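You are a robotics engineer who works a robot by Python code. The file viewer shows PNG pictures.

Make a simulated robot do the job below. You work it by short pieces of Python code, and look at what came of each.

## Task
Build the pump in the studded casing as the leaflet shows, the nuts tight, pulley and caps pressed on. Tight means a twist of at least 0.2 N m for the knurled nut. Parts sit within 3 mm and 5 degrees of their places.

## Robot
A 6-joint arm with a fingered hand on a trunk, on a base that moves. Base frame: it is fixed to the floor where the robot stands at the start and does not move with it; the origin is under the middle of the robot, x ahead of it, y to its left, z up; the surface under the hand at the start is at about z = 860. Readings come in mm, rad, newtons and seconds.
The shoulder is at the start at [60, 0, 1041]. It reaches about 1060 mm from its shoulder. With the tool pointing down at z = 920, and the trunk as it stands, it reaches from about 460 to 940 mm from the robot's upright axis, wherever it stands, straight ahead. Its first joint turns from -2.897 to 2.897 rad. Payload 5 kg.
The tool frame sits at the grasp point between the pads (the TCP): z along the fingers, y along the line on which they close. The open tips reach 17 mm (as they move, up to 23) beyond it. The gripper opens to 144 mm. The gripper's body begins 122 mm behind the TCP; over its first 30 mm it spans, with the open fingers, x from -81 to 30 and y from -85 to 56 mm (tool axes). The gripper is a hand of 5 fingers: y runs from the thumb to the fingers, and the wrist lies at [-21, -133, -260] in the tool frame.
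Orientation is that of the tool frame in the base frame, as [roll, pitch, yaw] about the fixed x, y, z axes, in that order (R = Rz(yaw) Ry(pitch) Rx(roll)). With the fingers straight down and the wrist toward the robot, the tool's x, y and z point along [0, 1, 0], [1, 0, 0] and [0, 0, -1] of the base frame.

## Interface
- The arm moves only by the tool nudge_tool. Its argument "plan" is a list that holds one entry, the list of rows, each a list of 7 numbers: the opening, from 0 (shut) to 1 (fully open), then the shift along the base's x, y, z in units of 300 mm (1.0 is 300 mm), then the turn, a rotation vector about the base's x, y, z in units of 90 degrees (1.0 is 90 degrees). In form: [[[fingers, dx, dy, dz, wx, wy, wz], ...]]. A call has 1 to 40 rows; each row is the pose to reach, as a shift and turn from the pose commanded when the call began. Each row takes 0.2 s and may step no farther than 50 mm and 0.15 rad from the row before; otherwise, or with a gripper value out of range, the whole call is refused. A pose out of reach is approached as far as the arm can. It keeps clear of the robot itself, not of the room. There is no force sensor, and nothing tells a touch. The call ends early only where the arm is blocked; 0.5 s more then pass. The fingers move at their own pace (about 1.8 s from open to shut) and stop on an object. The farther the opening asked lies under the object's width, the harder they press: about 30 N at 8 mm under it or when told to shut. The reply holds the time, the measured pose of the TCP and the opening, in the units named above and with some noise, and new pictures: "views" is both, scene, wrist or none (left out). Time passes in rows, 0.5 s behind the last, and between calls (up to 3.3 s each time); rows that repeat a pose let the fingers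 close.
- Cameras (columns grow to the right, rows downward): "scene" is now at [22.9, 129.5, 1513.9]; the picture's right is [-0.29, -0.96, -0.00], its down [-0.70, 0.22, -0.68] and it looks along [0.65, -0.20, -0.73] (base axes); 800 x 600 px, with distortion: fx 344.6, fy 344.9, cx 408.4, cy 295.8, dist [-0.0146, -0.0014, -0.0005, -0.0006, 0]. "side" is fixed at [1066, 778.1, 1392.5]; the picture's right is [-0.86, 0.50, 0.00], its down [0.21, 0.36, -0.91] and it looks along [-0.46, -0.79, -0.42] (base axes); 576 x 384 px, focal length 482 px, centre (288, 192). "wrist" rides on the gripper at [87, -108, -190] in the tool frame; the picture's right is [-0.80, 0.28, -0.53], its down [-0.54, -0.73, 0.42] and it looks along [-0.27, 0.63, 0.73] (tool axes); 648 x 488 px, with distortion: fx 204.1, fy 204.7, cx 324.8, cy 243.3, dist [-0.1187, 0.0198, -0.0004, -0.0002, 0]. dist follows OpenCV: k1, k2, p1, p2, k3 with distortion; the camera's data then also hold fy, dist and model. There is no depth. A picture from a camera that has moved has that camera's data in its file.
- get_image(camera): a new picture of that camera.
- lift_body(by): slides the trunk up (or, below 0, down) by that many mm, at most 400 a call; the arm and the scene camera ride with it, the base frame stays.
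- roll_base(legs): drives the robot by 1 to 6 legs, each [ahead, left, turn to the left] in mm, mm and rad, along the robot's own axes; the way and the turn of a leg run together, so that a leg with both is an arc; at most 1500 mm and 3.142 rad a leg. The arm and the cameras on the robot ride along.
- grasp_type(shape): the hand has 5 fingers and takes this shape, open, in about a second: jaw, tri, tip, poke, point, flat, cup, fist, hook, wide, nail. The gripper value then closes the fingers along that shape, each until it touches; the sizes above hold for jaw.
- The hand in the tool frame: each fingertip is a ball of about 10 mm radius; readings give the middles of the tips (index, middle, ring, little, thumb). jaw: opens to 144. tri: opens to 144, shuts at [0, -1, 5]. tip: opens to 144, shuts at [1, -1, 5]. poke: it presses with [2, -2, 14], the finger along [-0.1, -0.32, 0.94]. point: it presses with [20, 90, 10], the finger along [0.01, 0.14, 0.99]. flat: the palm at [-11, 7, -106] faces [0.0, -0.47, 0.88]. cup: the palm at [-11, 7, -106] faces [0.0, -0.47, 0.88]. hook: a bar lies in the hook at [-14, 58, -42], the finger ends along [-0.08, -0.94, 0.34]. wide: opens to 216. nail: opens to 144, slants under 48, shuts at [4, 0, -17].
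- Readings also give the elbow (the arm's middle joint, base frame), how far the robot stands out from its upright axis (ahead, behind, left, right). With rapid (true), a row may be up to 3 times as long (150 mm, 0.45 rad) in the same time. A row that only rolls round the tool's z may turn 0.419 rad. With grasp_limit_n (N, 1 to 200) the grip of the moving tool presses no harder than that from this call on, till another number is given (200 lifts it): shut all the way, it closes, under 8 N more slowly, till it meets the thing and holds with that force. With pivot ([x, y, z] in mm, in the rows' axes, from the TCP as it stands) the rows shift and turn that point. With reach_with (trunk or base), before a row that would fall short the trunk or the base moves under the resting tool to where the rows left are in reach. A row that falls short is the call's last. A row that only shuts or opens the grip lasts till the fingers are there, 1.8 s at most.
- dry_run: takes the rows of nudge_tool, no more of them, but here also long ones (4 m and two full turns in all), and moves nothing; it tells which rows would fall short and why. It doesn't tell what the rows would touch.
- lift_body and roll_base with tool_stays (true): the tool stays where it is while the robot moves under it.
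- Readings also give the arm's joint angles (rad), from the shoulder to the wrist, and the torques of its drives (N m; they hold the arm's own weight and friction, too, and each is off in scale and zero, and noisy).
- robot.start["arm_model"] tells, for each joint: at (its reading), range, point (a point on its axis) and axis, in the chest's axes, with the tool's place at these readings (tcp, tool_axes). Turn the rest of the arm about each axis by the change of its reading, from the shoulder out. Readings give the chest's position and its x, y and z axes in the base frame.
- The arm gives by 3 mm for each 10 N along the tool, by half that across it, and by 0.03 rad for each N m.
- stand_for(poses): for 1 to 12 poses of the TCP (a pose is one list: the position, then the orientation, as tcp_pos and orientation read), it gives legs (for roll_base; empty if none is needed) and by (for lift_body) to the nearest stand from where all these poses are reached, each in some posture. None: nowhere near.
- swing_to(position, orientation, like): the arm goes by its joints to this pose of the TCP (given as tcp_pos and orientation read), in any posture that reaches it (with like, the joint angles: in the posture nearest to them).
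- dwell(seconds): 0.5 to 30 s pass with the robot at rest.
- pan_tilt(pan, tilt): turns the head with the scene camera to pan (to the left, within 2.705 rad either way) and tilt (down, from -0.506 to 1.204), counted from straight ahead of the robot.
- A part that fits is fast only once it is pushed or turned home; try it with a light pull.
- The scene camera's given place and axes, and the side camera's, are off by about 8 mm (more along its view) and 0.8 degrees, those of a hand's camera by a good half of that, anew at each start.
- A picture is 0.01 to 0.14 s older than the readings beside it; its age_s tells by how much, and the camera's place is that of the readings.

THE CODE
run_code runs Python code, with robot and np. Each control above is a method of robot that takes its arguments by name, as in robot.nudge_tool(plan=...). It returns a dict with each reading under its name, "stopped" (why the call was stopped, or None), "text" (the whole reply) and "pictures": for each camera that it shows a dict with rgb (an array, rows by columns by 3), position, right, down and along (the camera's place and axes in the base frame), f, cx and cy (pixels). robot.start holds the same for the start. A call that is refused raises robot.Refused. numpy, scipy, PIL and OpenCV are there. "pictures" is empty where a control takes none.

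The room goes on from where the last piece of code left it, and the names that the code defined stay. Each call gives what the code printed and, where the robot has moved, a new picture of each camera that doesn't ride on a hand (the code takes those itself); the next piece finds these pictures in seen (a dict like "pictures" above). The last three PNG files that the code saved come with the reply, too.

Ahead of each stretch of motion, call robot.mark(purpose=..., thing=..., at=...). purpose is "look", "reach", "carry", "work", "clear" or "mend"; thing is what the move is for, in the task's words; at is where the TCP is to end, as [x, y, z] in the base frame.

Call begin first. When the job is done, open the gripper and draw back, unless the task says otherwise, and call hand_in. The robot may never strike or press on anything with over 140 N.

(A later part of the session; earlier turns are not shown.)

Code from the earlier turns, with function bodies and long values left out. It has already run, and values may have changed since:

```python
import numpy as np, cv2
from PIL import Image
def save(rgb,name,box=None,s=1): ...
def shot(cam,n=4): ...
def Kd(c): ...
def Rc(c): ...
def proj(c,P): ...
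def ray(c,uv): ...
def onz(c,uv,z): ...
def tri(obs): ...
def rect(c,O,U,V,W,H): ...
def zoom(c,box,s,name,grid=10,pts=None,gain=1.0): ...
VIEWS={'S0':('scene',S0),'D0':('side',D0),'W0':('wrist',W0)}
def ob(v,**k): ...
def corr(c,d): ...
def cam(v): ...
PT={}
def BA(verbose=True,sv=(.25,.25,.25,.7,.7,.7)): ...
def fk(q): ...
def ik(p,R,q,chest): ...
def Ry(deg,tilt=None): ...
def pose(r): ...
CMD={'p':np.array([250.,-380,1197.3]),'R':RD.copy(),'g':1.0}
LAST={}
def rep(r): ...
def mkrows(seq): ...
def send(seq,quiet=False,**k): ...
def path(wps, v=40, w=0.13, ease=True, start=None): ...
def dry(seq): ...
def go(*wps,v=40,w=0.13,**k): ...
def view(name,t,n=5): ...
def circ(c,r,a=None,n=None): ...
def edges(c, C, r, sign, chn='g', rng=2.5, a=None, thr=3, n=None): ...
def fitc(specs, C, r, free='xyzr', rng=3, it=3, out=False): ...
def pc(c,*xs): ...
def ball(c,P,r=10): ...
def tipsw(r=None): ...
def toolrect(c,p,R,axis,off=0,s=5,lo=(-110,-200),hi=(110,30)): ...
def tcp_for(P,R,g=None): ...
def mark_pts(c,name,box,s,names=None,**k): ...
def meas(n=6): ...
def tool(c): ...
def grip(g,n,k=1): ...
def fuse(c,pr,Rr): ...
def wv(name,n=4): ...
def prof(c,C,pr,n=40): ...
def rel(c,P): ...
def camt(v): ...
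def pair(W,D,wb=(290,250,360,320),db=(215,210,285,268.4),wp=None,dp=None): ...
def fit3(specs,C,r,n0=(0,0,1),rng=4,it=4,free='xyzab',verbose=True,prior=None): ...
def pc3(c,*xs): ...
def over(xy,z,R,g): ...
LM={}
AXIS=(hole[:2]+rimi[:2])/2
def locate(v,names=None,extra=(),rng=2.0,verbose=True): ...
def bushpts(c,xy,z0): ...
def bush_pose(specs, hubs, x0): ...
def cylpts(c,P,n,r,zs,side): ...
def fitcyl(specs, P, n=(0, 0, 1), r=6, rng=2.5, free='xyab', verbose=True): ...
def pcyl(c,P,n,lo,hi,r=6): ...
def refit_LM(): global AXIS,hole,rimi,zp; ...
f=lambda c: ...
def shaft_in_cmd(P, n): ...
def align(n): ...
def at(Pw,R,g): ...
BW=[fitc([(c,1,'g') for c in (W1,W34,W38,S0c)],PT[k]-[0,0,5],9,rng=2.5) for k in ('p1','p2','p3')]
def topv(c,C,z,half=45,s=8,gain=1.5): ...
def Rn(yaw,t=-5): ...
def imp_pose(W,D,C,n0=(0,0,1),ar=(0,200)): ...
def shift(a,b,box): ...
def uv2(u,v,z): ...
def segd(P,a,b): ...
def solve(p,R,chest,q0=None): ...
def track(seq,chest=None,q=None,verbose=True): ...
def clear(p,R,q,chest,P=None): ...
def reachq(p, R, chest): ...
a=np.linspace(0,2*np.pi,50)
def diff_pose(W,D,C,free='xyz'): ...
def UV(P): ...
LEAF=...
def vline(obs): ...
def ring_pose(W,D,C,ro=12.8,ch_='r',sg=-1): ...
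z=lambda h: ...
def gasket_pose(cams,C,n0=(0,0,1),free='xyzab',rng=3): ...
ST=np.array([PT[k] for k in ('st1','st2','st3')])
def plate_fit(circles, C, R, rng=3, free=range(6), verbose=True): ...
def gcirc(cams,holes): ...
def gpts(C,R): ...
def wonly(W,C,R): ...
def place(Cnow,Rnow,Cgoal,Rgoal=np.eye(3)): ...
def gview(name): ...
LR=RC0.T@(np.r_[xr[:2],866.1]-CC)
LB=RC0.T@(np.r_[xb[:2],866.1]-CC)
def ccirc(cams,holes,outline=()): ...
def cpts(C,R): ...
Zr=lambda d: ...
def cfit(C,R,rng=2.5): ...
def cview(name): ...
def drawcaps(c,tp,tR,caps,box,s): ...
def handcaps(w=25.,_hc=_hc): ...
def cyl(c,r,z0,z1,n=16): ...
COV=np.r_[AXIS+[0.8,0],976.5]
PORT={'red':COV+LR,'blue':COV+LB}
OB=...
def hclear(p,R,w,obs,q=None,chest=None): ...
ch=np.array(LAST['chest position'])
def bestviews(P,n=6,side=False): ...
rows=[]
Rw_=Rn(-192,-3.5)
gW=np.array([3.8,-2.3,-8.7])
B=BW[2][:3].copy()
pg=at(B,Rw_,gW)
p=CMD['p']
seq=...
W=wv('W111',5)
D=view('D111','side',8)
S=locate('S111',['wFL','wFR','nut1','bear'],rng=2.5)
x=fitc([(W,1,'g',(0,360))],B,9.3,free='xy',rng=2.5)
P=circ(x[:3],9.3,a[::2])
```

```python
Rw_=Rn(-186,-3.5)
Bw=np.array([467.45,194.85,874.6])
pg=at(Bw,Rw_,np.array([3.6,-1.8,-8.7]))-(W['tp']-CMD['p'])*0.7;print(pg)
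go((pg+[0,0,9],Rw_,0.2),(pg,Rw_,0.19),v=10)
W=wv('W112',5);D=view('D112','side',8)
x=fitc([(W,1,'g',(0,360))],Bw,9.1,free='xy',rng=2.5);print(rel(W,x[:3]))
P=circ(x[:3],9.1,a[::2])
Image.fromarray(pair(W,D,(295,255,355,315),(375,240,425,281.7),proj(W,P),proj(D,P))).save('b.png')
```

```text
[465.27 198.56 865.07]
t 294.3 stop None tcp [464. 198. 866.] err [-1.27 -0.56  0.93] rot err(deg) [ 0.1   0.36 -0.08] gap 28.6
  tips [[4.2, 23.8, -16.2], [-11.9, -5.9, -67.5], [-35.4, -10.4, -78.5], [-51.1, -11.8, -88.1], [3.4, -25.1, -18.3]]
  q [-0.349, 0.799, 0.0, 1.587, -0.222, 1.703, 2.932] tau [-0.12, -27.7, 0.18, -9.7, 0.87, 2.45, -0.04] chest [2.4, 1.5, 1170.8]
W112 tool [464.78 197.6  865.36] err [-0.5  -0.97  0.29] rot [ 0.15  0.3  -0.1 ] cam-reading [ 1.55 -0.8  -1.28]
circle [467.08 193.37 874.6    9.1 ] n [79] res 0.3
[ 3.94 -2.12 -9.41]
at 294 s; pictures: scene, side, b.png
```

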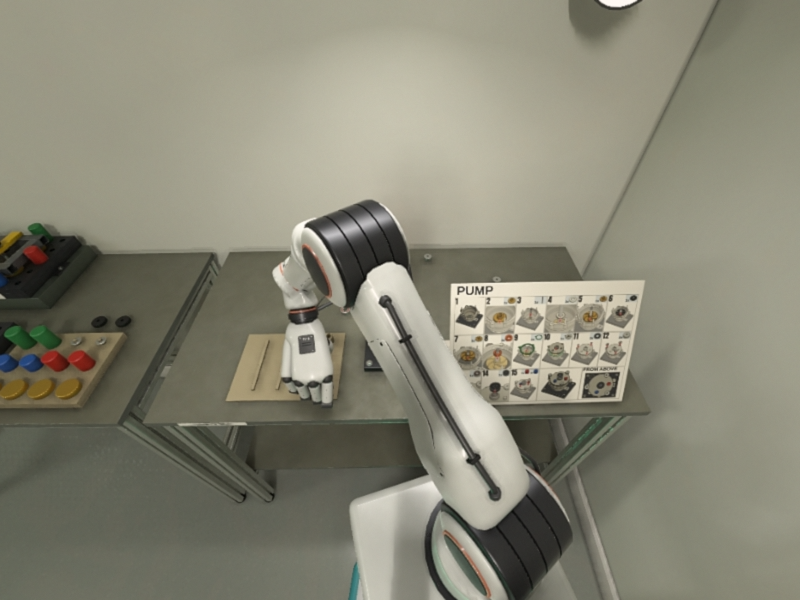

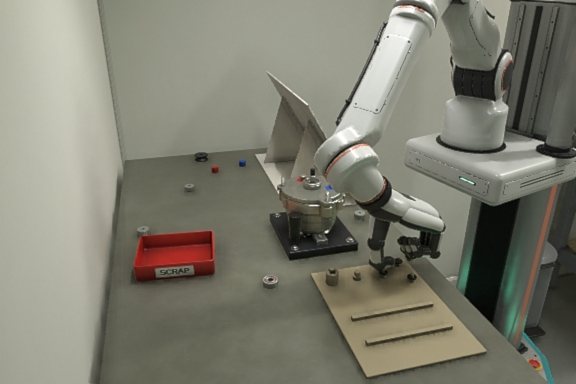

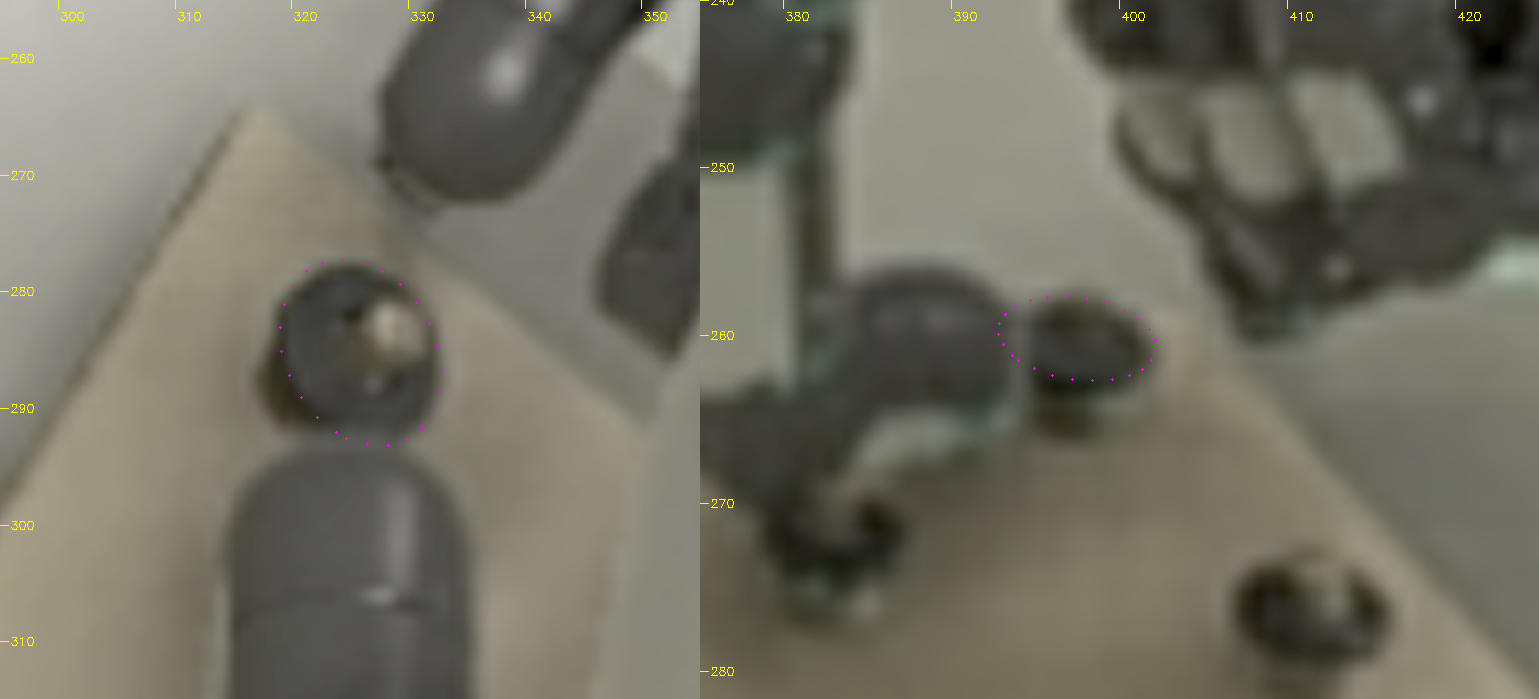

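```python
p=CMD['p']+[0,0,0.3]
send([(p,Rw_,0)]*4,grasp_limit_n=6)
W=wv('W113',3);D=view('D113','side',5);i1=pair(W,D,(295,255,355,315),(375,240,425,281.7))
robot.mark(purpose='carry',thing='black washer',at=[float(ST[2][0]),float(ST[2][1]),985.])
send([(p+[0,0,z],Rw_,0) for z in (3,7,12,19,27)],grasp_limit_n=6)
W=wv('W114',5);D=view('D114','side',8);i2=pair(W,D,(295,255,355,315),(375,228,425,269.7))
Image.fromarray(np.vstack([i1,i2])).save('c.png')
```

```text
t 296.5 stop None tcp [465.1 199.  867.2] err [-0.17  0.44  1.83] rot err(deg) [ 0.1   0.36 -0.08] gap 8.4
  tips [[5.0, 13.0, -15.8], [-11.4, -5.8, -80.0], [-34.6, -8.9, -89.8], [-51.5, -9.1, -97.7], [2.4, -18.0, -18.5]]
  q [-0.349, 0.798, 0.0, 1.588, -0.223, 1.703, 2.932] tau [-0.43, -26.55, 0.21, -9.27, 0.75, 2.1, -0.04] chest [2.3, 1.5, 1170.9]
W113 tool [465.41 198.29 867.2 ] err [ 0.14 -0.27  1.83] rot [ 0.13  0.26 -0.07] cam-reading [ 0.62 -1.42  0.  ]
t 297.9 stop None tcp [464.8 198.7 893.1] err [-0.47  0.14  0.73] rot err(deg) [ 0.13  0.13 -0.08] gap 8.1
  tips [[5.0, 13.0, -15.8], [-12.0, -2.5, -83.0], [-35.0, -7.5, -93.0], [-52.4, -8.0, -100.1], [2.4, -18.0, -18.5]]
  q [-0.349, 0.749, 0.0, 1.593, -0.248, 1.756, 2.92] tau [-0.53, -26.43, -0.06, -10.42, 0.76, 2.31, -0.03] chest [2.2, 1.5, 1170.8]
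W114 tool [465.36 198.09 893.1 ] err [ 0.09 -0.47  0.72] rot [ 0.18  0.18 -0.06] cam-reading [ 1.13 -1.22 -0.01]
at 298 s; pictures: scene, side, c.png
```

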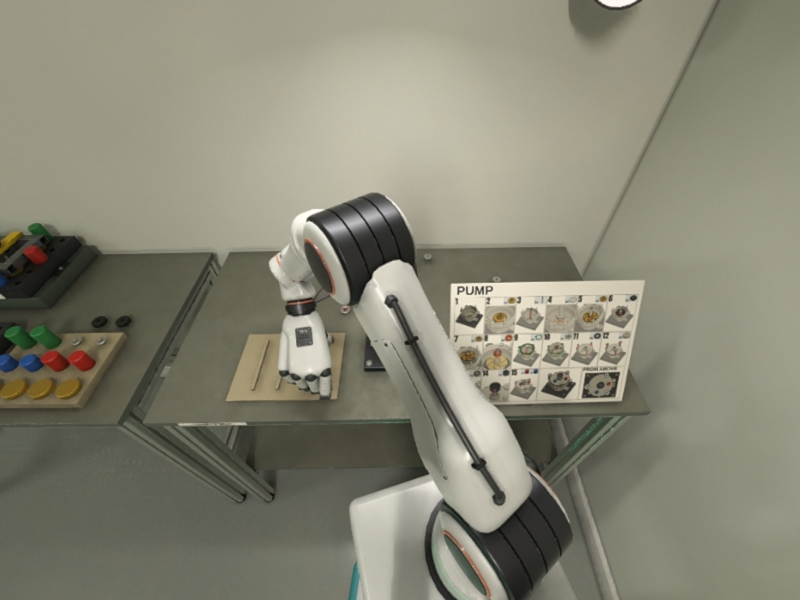

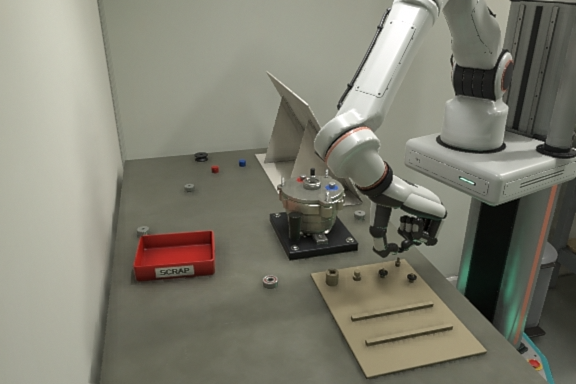

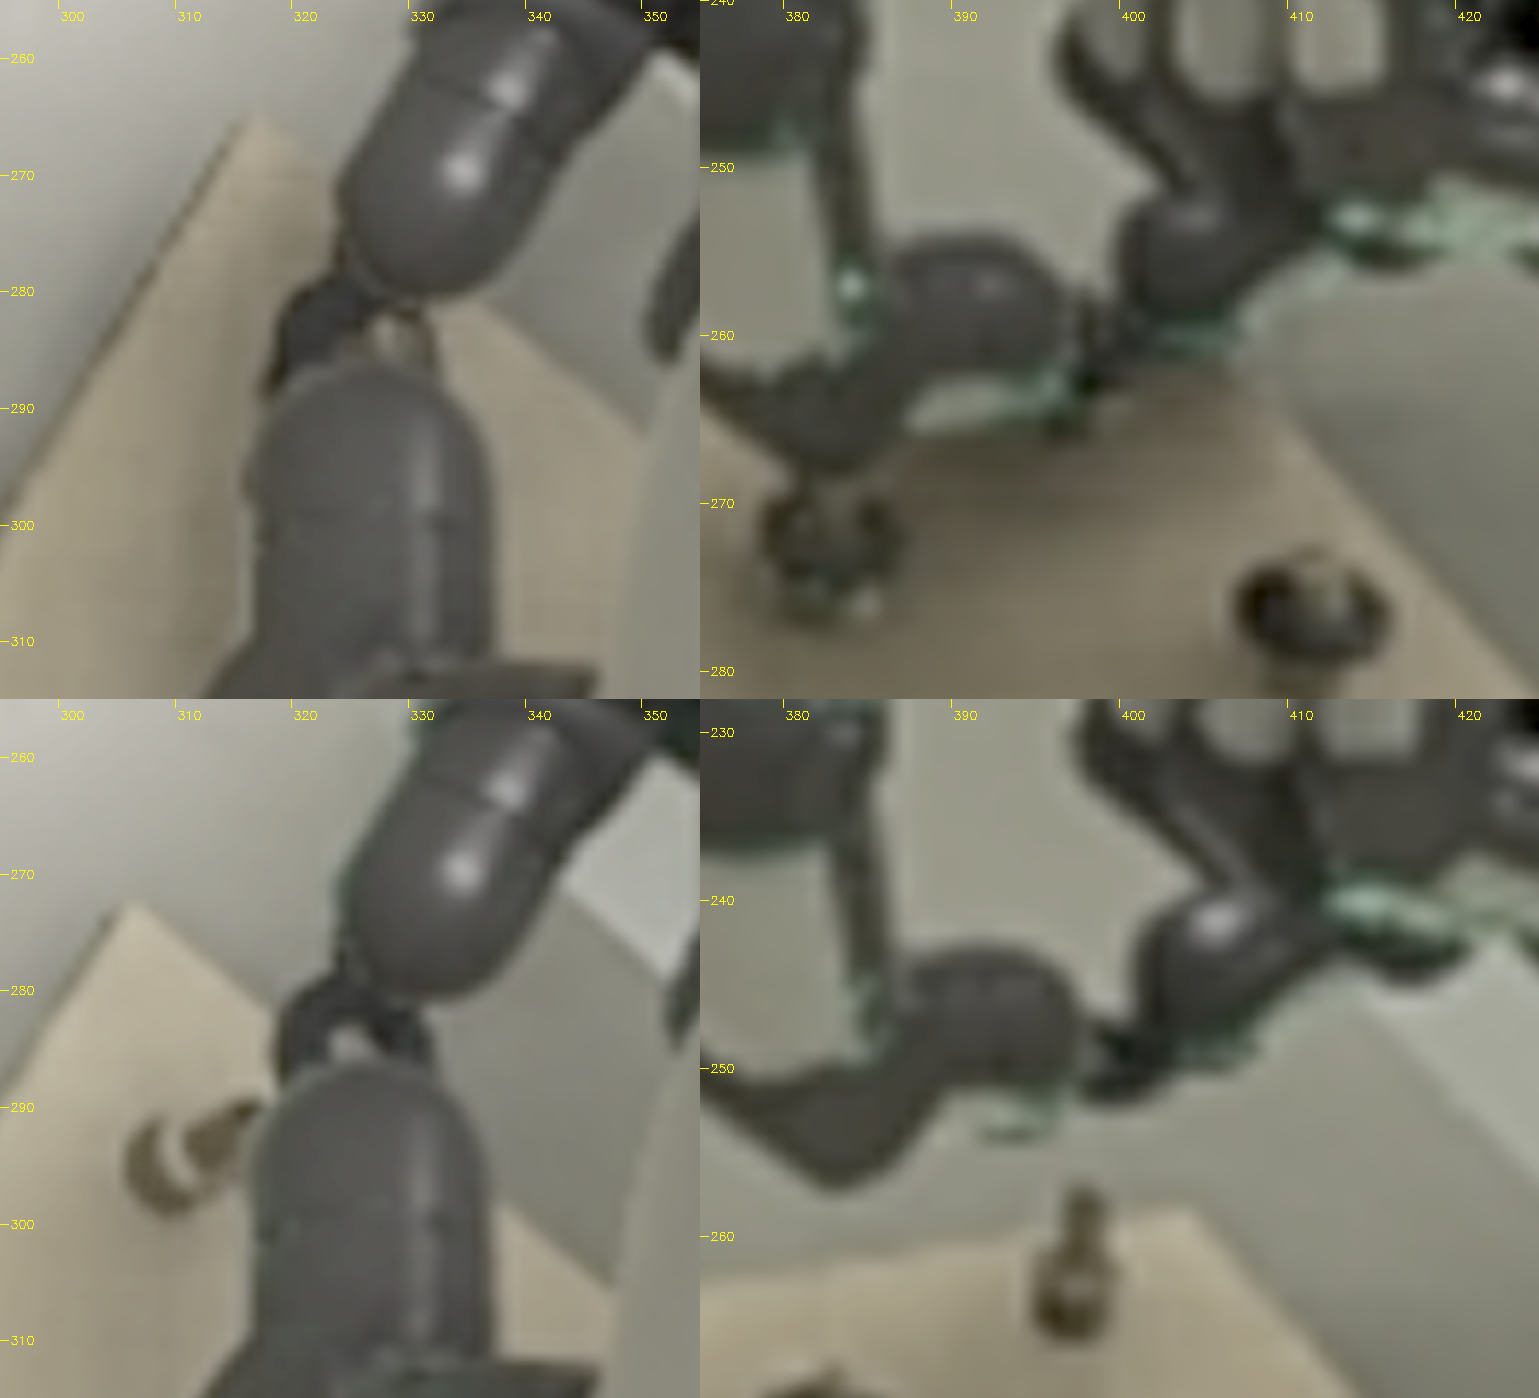

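```python
import inspect
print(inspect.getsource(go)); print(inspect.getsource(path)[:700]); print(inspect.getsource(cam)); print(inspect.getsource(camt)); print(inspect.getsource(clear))
print(list(OB.keys()))
S=view('S115','scene',5);D=cam('D114');W=cam('W114')
Image.fromarray(np.hstack([S['rgb'],np.pad(W['rgb'],((0,112),(0,0),(0,0)))])).save('a.png')
Image.fromarray(zoom(W,(285,245,365,325),9,None,gain=1.7)).save('b.png')
Image.fromarray(zoom(D,(150,130,450,330),4,None,gain=1.3,grid=20)).save('c.png')
print(LAST['joint angles'],LAST['chest position'])
```

```text
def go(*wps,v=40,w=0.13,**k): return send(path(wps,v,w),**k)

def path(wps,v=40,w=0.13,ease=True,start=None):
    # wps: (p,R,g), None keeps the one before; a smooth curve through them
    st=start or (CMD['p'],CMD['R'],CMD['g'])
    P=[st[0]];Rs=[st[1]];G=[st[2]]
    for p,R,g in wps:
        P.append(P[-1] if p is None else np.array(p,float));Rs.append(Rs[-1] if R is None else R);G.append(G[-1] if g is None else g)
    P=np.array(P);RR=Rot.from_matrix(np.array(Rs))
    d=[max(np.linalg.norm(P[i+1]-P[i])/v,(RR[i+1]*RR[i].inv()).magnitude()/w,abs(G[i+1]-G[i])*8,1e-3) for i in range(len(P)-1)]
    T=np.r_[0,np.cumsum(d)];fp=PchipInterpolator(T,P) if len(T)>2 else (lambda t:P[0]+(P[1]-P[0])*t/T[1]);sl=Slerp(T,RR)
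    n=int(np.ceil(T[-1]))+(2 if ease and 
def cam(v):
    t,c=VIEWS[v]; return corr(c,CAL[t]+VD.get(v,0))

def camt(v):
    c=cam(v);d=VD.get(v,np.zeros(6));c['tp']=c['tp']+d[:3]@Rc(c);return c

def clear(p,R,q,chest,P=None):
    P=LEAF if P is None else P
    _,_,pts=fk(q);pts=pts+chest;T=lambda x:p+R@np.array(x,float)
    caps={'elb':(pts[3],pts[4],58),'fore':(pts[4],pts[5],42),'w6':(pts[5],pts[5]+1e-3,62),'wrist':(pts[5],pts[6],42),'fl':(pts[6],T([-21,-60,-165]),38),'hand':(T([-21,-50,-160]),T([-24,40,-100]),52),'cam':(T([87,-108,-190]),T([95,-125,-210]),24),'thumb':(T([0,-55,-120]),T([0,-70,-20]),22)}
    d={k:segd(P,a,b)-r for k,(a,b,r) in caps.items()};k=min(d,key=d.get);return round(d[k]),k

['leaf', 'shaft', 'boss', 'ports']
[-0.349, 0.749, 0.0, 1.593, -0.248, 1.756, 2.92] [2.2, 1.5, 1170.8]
at 298 s; pictures: a.png, b.png, c.png
```

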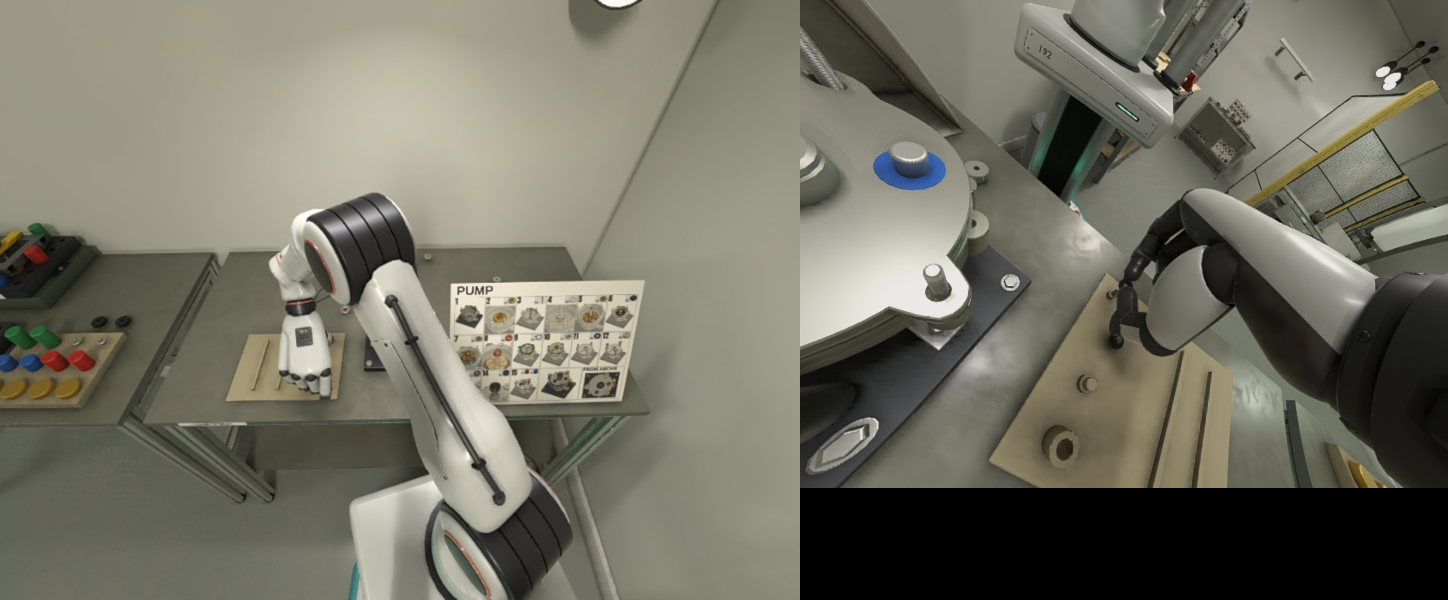

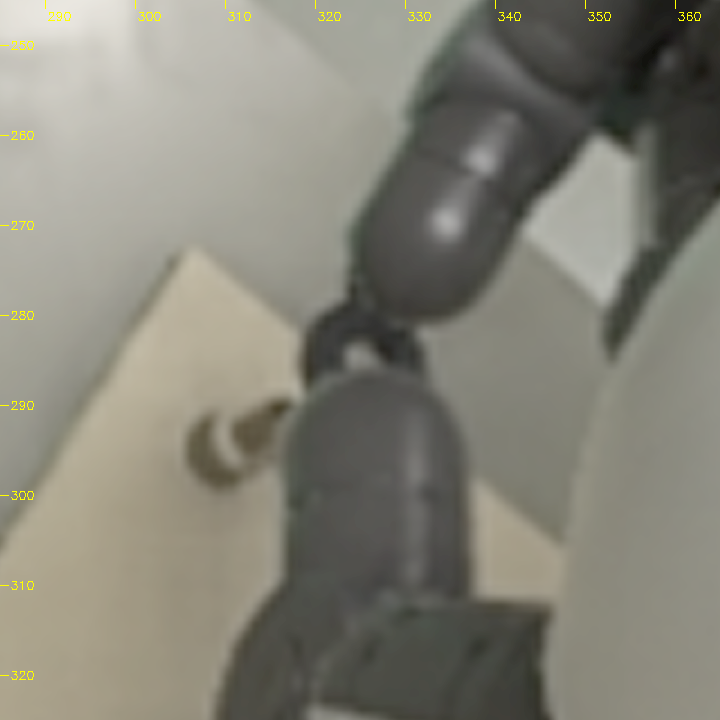

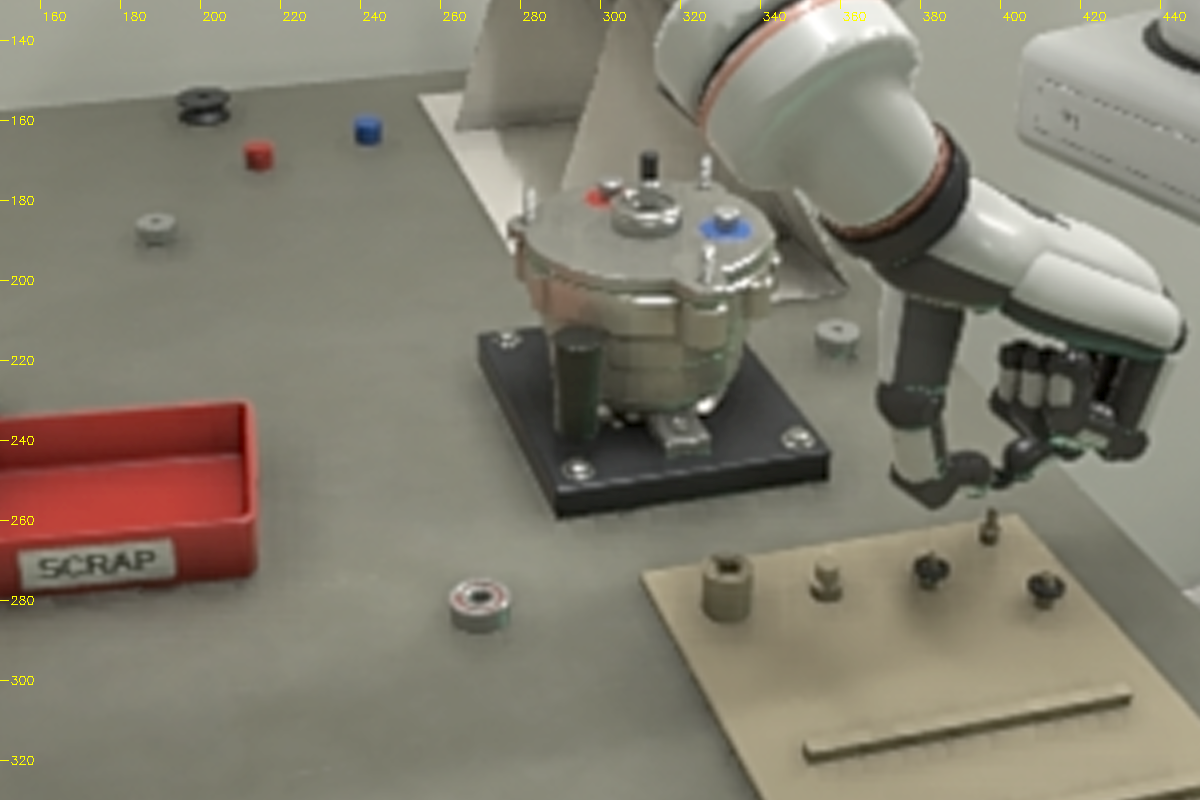

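```python
W=camt('W114');D=cam('D114')
for zt in (-10,-9,-8,-7,-6):
    v=ray(W,(325.3,285.0));vt=W['tR'].T@v;o=rel(W,W['position']);P=o+vt*(zt-o[2])/vt[2];Pw=W['tp']+W['tR']@P
    print(zt,P,Pw,proj(D,Pw))
Rw_=Rn(-186,-3.5)
gw=np.array([3.9,-2.3,-8.0])
Pw=W['tp']+W['tR']@gw
im=pair(W,D,(305,265,345,305),(385,237,413,261),wp=np.vstack([proj(W,circ(Pw,9)),proj(W,circ(Pw,4.25))])[::4],dp=proj(D,circ(Pw,9))[::6])
Image.fromarray(im).save('a.png')
print(ST)
R3=Rn(-195,-3.5)
p3=at([ST[2][0],ST[2][1],996.3+2+7],R3,gw) if not isinstance(ST,dict) else None
print(p3)
for yaw in (-186,-190,-195,-200,-205):
    R=Rn(yaw,-3.5)
    for z in (1000,983,974):
        p=over(ST[2],z,R,gw);q,e=ik(p,R,np.array(LAST['joint angles']),np.array(LAST['chest position']))
        print(yaw,z,q.round(2),round(e,1),hclear(p,R,40,OB,q,np.array(LAST['chest position'])))
```

```text
-10 [  5.06  -2.84 -10.  ] [468.29 192.66 902.88] [398.1  247.79]
-9 [ 4.6  -2.25 -9.  ] [467.69 193.19 901.92] [398.47 248.25]
-8 [ 4.14 -1.67 -8.  ] [467.09 193.72 900.96] [398.84 248.72]
-7 [ 3.68 -1.08 -7.  ] [466.5  194.25 900.  ] [399.21 249.18]
-6 [ 3.22 -0.5  -6.  ] [465.9  194.78 899.04] [399.58 249.65]
[[554.78  69.44 996.28]
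 [594.68 -38.6  996.28]
 [486.85 -28.7  996.35]]
[485.17 -24.21 997.46]
-186 1000 [ 0.04  0.54  0.    1.65 -0.64  2.05  2.51] 0.0 {'leaf': 52, 'shaft': 13, 'boss': 18, 'ports': 18}
-186 983 [ 0.04  0.56  0.    1.65 -0.62  2.    2.53] 0.0 {'leaf': 49, 'shaft': 12, 'boss': 4, 'ports': 2}
-186 974 [ 0.04  0.57  0.    1.66 -0.6   1.97  2.55] 0.0 {'leaf': 47, 'shaft': 11, 'boss': 0, 'ports': -6}
-190 1000 [ 0.05  0.54  0.    1.64 -0.61  2.05  2.55] 0.0 {'leaf': 52, 'shaft': 17, 'boss': 20, 'ports': 18}
-190 983 [ 0.05  0.56  0.    1.65 -0.58  2.    2.58] 0.0 {'leaf': 50, 'shaft': 16, 'boss': 7, 'ports': 1}
-190 974 [ 0.05  0.58  0.    1.65 -0.57  1.97  2.59] 0.0 {'leaf': 49, 'shaft': 14, 'boss': 4, 'ports': -8}
-195 1000 [ 0.08  0.54  0.    1.64 -0.56  2.04  2.61] 0.0 {'leaf': 52, 'shaft': 22, 'boss': 23, 'ports': 18}
-195 983 [ 0.08  0.56  0.    1.65 -0.54  1.99  2.63] 0.0 {'leaf': 51, 'shaft': 21, 'boss': 11, 'ports': 1}
-195 974 [ 0.08  0.58  0.    1.65 -0.52  1.97  2.64] 0.0 {'leaf': 50, 'shaft': 18, 'boss': 8, 'ports': -8}
-200 1000 [ 0.1   0.54  0.    1.64 -0.51  2.03  2.67] 0.0 {'leaf': 51, 'shaft': 26, 'boss': 26, 'ports': 18}
-200 983 [ 0.1   0.56  0.    1.65 -0.49  1.98  2.69] 0.0 {'leaf': 50, 'shaft': 26, 'boss': 16, 'ports': 1}
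-200 974 [ 0.1   0.58  0.    1.66 -0.48  1.95  2.7 ] 0.0 {'leaf': 50, 'shaft': 22, 'boss': 13, 'ports': -8}
-205 1000 [ 0.12  0.53  0.    1.65 -0.46  2.01  2.73] 0.0 {'leaf': 50, 'shaft': 31, 'boss': 28, 'ports': 18}
-205 983 [ 0.12  0.56  0.    1.66 -0.44  1.96  2.75] 0.0 {'leaf': 49, 'shaft': 31, 'boss': 19, 'ports': 1}
-205 974 [ 0.12  0.57  0.    1.66 -0.43  1.94  2.76] 0.0 {'leaf': 49, 'shaft': 27, 'boss': 18, 'ports': -8}
at 298 s; pictures: a.png
```

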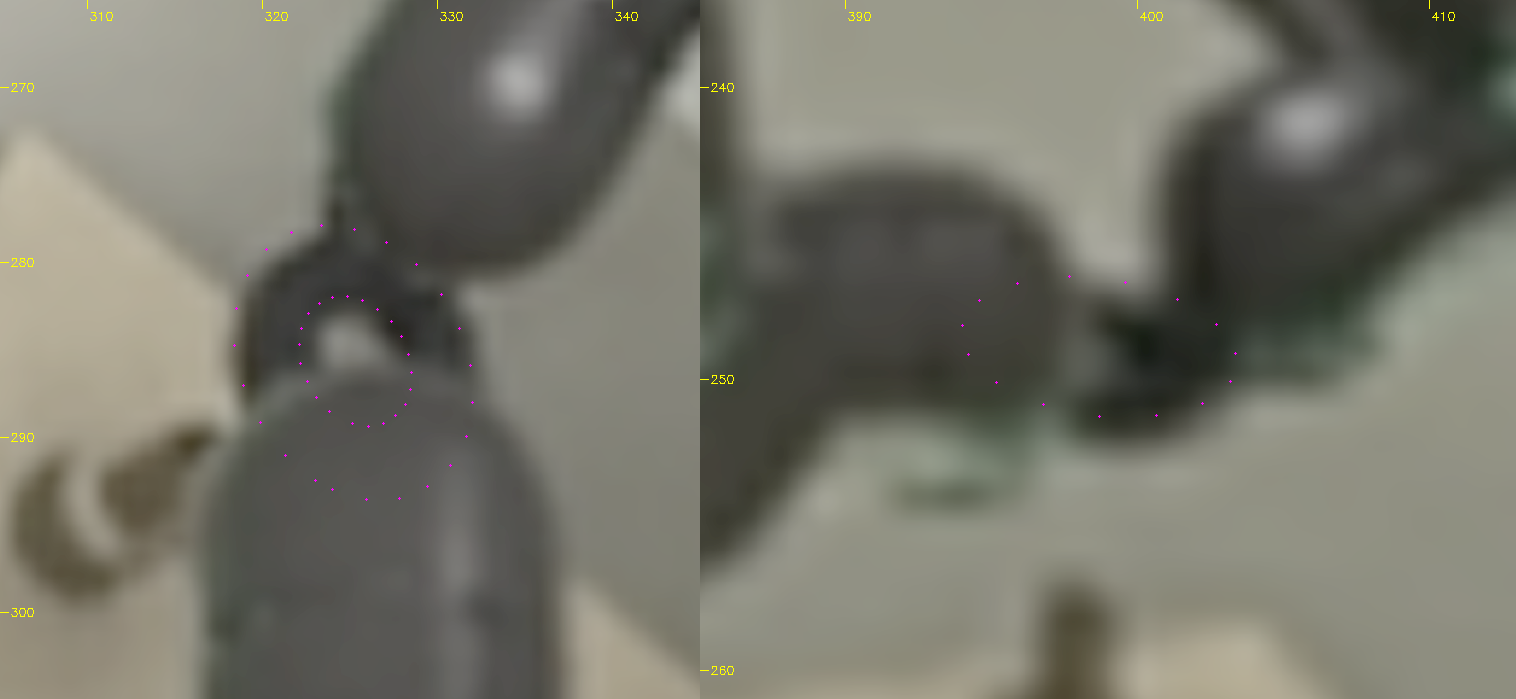

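```python
gw=np.array([3.8,-1.9,-8.0])
def cylpts(C,r,z0,z1,n=12,m=4): return np.vstack([circ([C[0],C[1],z],r,np.linspace(0,2*np.pi,n,endpoint=False)) for z in np.linspace(z0,z1,m)])
OB2=dict(OB);OB2['cover']=np.vstack([cylpts(AXIS,r,976.5,976.5,48,1) for r in (30,45,60,68)]+[cylpts(s,11,976.5,976.5,12,1) for s in ST])
OB2['st1']=cylpts(ST[0],3,977,996.3);OB2['st2']=cylpts(ST[1],3,977,996.3);OB2['st3']=cylpts(ST[2],3,977,996.3)
def sweep(seq,w=40,obs=None):
    obs=obs or OB2;q=np.array(LAST['joint angles']);ch=np.array(LAST['chest position']);best={};mx=0
    for i,(p,R,g) in enumerate(seq):
        qn,e=ik(p,R,q,ch);mx=max(mx,np.abs(qn-q).max());q=qn
        if e>1: print('row',i,'ik err',e)
        for k,v in hclear(p,R,w,obs,q,ch).items():
            if k not in best or v<best[k][0]: best[k]=(v,i)
    print(len(seq),'rows',best,'q',q.round(2),'step',round(mx,2));return q
R3=Rn(-195,-3.5)
ph=at([ST[2][0],ST[2][1],996.3+2+5],R3,gw)
seq=path([((464,190,945),Rw_,0),((462,110,1020),Rn(-189,-3.5),0),((478,5,1028),R3,0),(ph+[0,0,8],R3,0),(ph,R3,0)],v=32,w=0.1)
sweep(seq);print(ph)
```

```text
12 rows {'leaf': (52, 11), 'shaft': (16, 8), 'boss': (19, 11), 'ports': (13, 11), 'cover': (24, 11), 'st1': (42, 6), 'st2': (40, 11), 'st3': (18, 11)} q [ 0.08  0.55  0.    1.64 -0.56  2.03  2.62] step 0.07
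[485.53 -24.41 995.43]
at 298 s; pictures: none, as the robot has not moved
```

```python
robot.mark(purpose='carry',thing='black washer',at=[float(x) for x in ph-[0,0,10]])
send(seq,grasp_limit_n=6)
wv('W116');W=locate('W116',['wFL','wFR','wBL','nut1','bear']);D=view('D116','side',5)
Pw=W['tp']+W['tR']@gw
print('washer',Pw,'stud',ST[2])
im=pair(W,D,(295,255,355,315),(305,150,350,187.5),wp=np.vstack([proj(W,circ(Pw,9))[::4],proj(W,circ(ST[2],3))[::4]]),dp=np.vstack([proj(D,circ(Pw,9))[::6],proj(D,circ(ST[2],3))[::10]]))
Image.fromarray(im).save('a.png');Image.fromarray(W['rgb']).resize((1296,976)).save('b.png')
```

```text
t 300.6 stop None tcp [486.7 -26.2 995.6] err [ 1.17 -1.79  0.17] rot err(deg) [ 0.18  0.22 -0.02] gap 7.3
  tips [[5.0, 13.0, -15.8], [-12.0, -2.5, -83.0], [-36.0, -6.0, -93.1], [-52.4, -8.0, -100.1], [1.4, -18.0, -16.6]]
  q [0.077, 0.553, 0.0, 1.632, -0.56, 2.037, 2.609] tau [-0.87, -25.74, -0.11, -11.09, 0.44, 2.04, 0.03] chest [0.8, 0.3, 1171.7]
W116 tool [486.38 -26.48 994.81] err [ 0.84 -2.07 -0.62] rot [0.16 0.26 0.01] cam-reading [-0.65 -0.55 -1.58]
W116 located by 2 d [ 1.93 -0.26 -0.12  0.01  0.23  0.14] res 0.1 tool [486.17 -25.01 996.07] err [ 0.64 -0.6   0.64]
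washer [ 487.53  -29.32 1003.92] stud [486.85 -28.7  996.35]
at 301 s; pictures: scene, side, a.png, b.png
```

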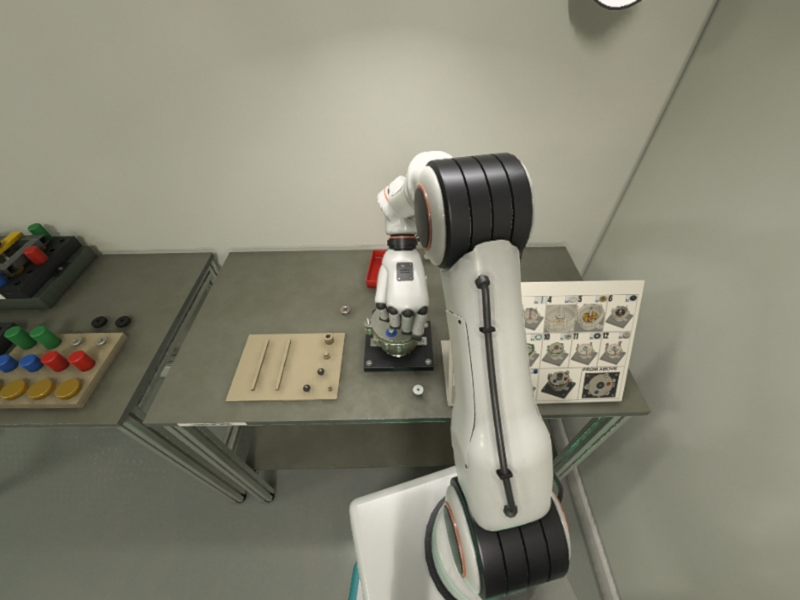

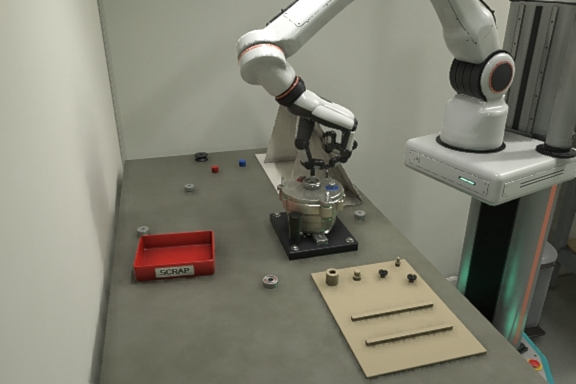

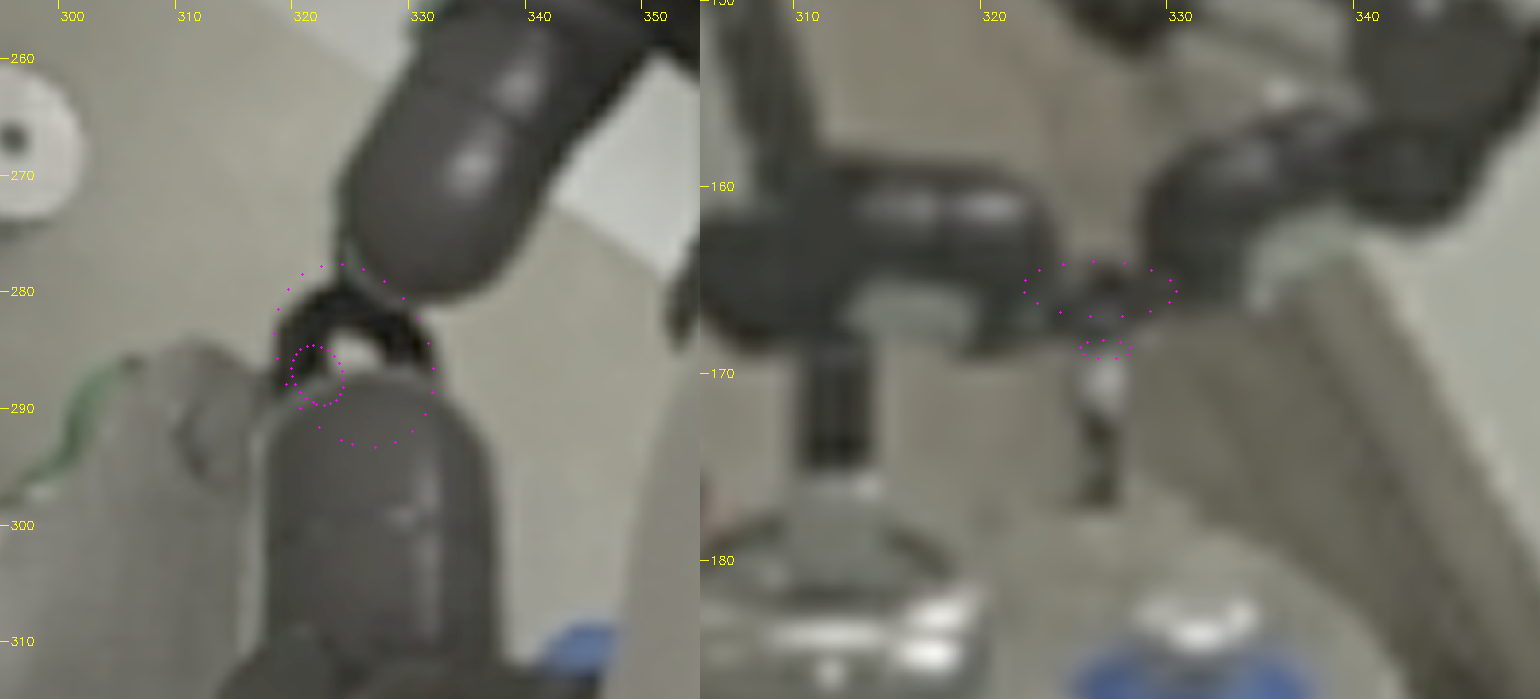

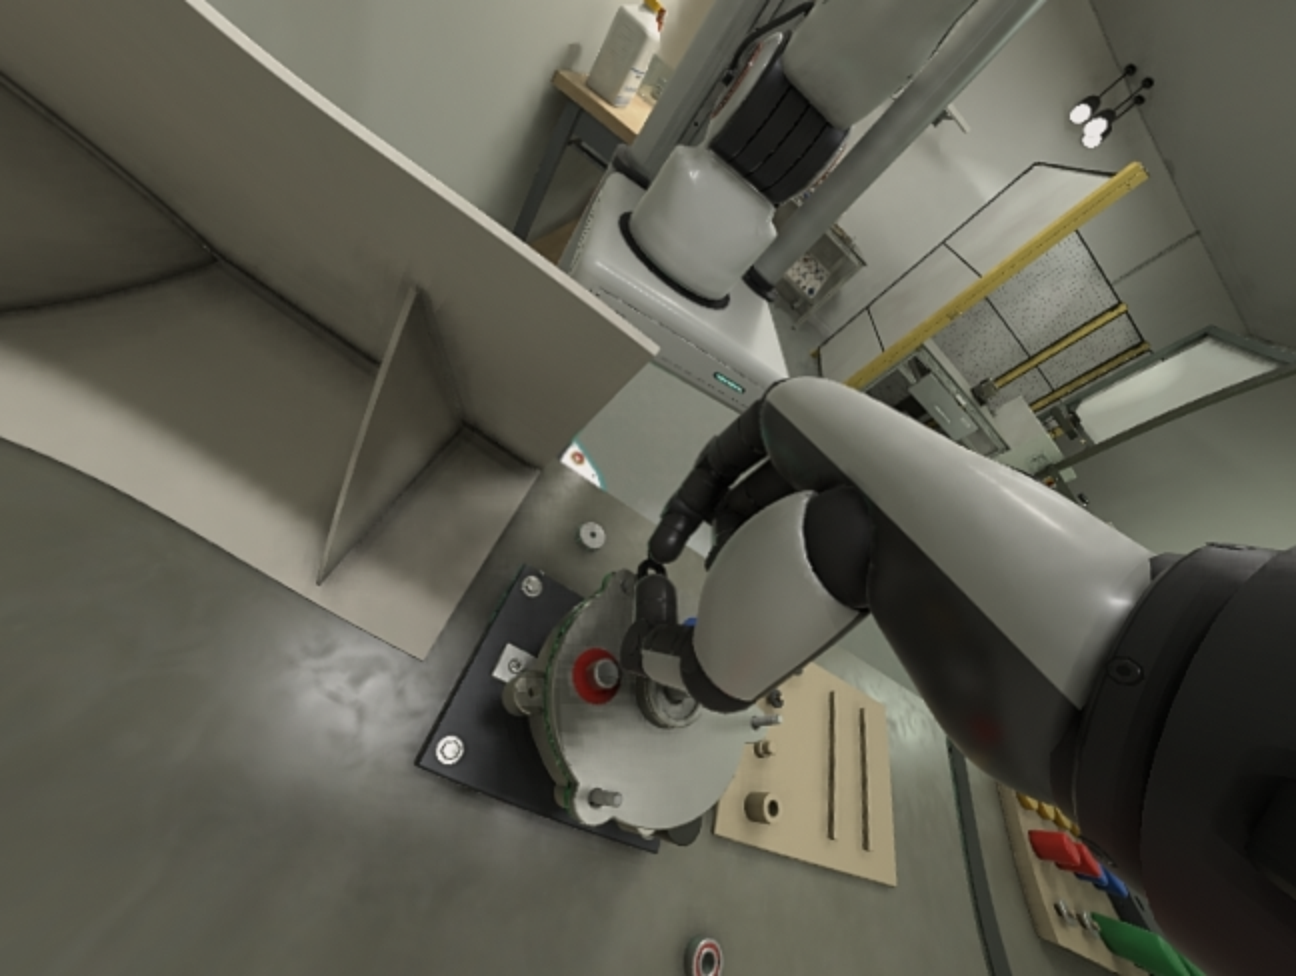

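```python
def studpts(c,s,z0=976.5,z1=996.3,r=3):
    d=np.array(s)-c['position'];n=np.cross(d,[0,0,1]);n/=np.linalg.norm(n)
    P=[circ([s[0],s[1],z1],r)[::6]]+[np.array([[s[0],s[1],z]])+sg*r*n for z in np.linspace(z0,z1,8) for sg in (1,-1)]
    return proj(c,np.vstack(P))
ims=[]
for s in ST:
    u=proj(W,s-[0,0,8]);b=(u[0]-16,u[1]-16,u[0]+16,u[1]+16)
    ims.append(zoom(W,b,500/32,None,gain=1.3,pts=studpts(W,s))[:499,:499])
Image.fromarray(np.hstack(ims)).save('a.png')
print(list(LM))
```

```text
['wFL', 'wBL', 'nut1', 'wFR', 'bear']
at 301 s; pictures: a.png
```

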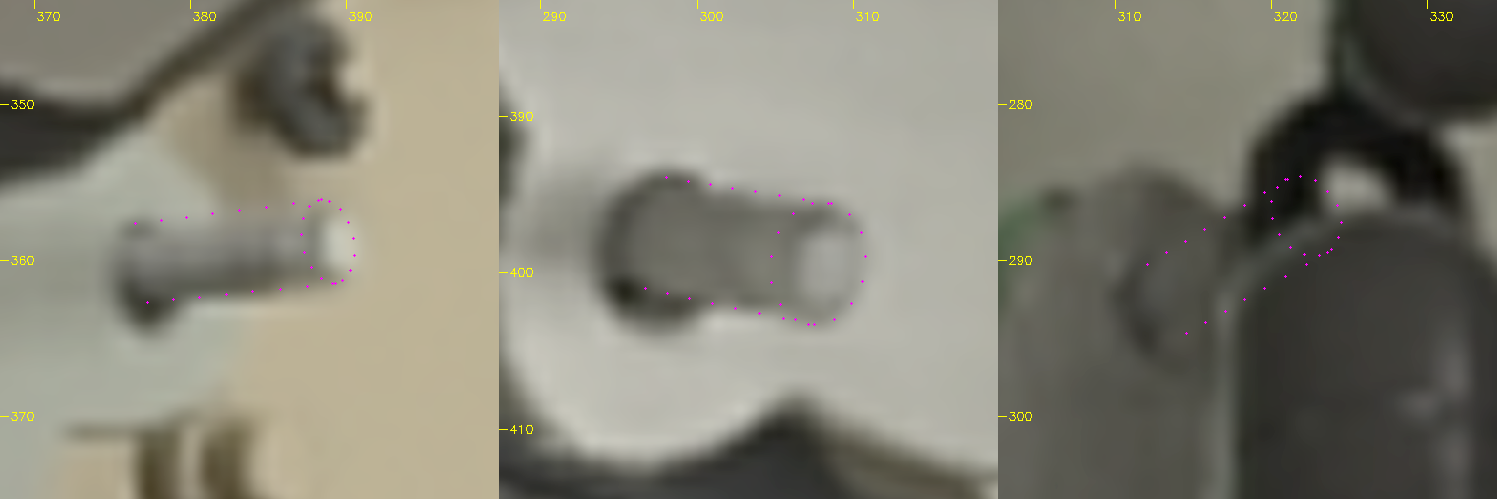

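```python
d=ST[2]-Pw;d[2]=0
p0=CMD['p']+d
seq=[(p0-[0,0,dz],R3,0) for dz in (2,4.5,6.5,8.5,10)]
send(seq)
wv('W117');W=locate('W117',['wFL','wFR','wBL','nut1','bear']);D=view('D117','side',5)
Pw=W['tp']+W['tR']@gw
print('washer',Pw,'stud',ST[2])
im=pair(W,D,(295,255,355,315),(305,150,350,187.5),wp=np.vstack([proj(W,circ(Pw,9))[::4],proj(W,circ(ST[2],3))[::4]]),dp=np.vstack([proj(D,circ(Pw,9))[::6],proj(D,circ(ST[2],3))[::10]]))
Image.fromarray(im).save('a.png')
```

```text
t 302.0 stop None tcp [485.6 -24.4 985.3] err [ 0.75 -0.61 -0.13] rot err(deg) [ 0.18  0.22 -0.02] gap 7.3
  tips [[5.0, 13.0, -15.8], [-12.0, -2.5, -83.0], [-36.0, -6.0, -93.1], [-52.4, -8.0, -100.1], [2.2, -18.3, -18.7]]
  q [0.077, 0.565, 0.0, 1.639, -0.545, 2.009, 2.623] tau [-0.98, -25.53, 0.0, -12.36, 0.87, 1.68, -0.12] chest [0.6, 0.1, 1171.6]
W117 tool [485.77 -25.61 985.03] err [ 0.92 -1.82 -0.4 ] rot [0.18 0.28 0.01] cam-reading [ 0.34 -2.42 -0.55]
W117 located by 3 d [-0.09 -0.24  0.04  0.09  2.95  0.11] res 0.1 tool [485.56 -25.75 985.06] err [ 0.71 -1.95 -0.37]
washer [486.92 -30.06 992.91] stud [486.85 -28.7  996.35]
at 302 s; pictures: scene, side, a.png
```

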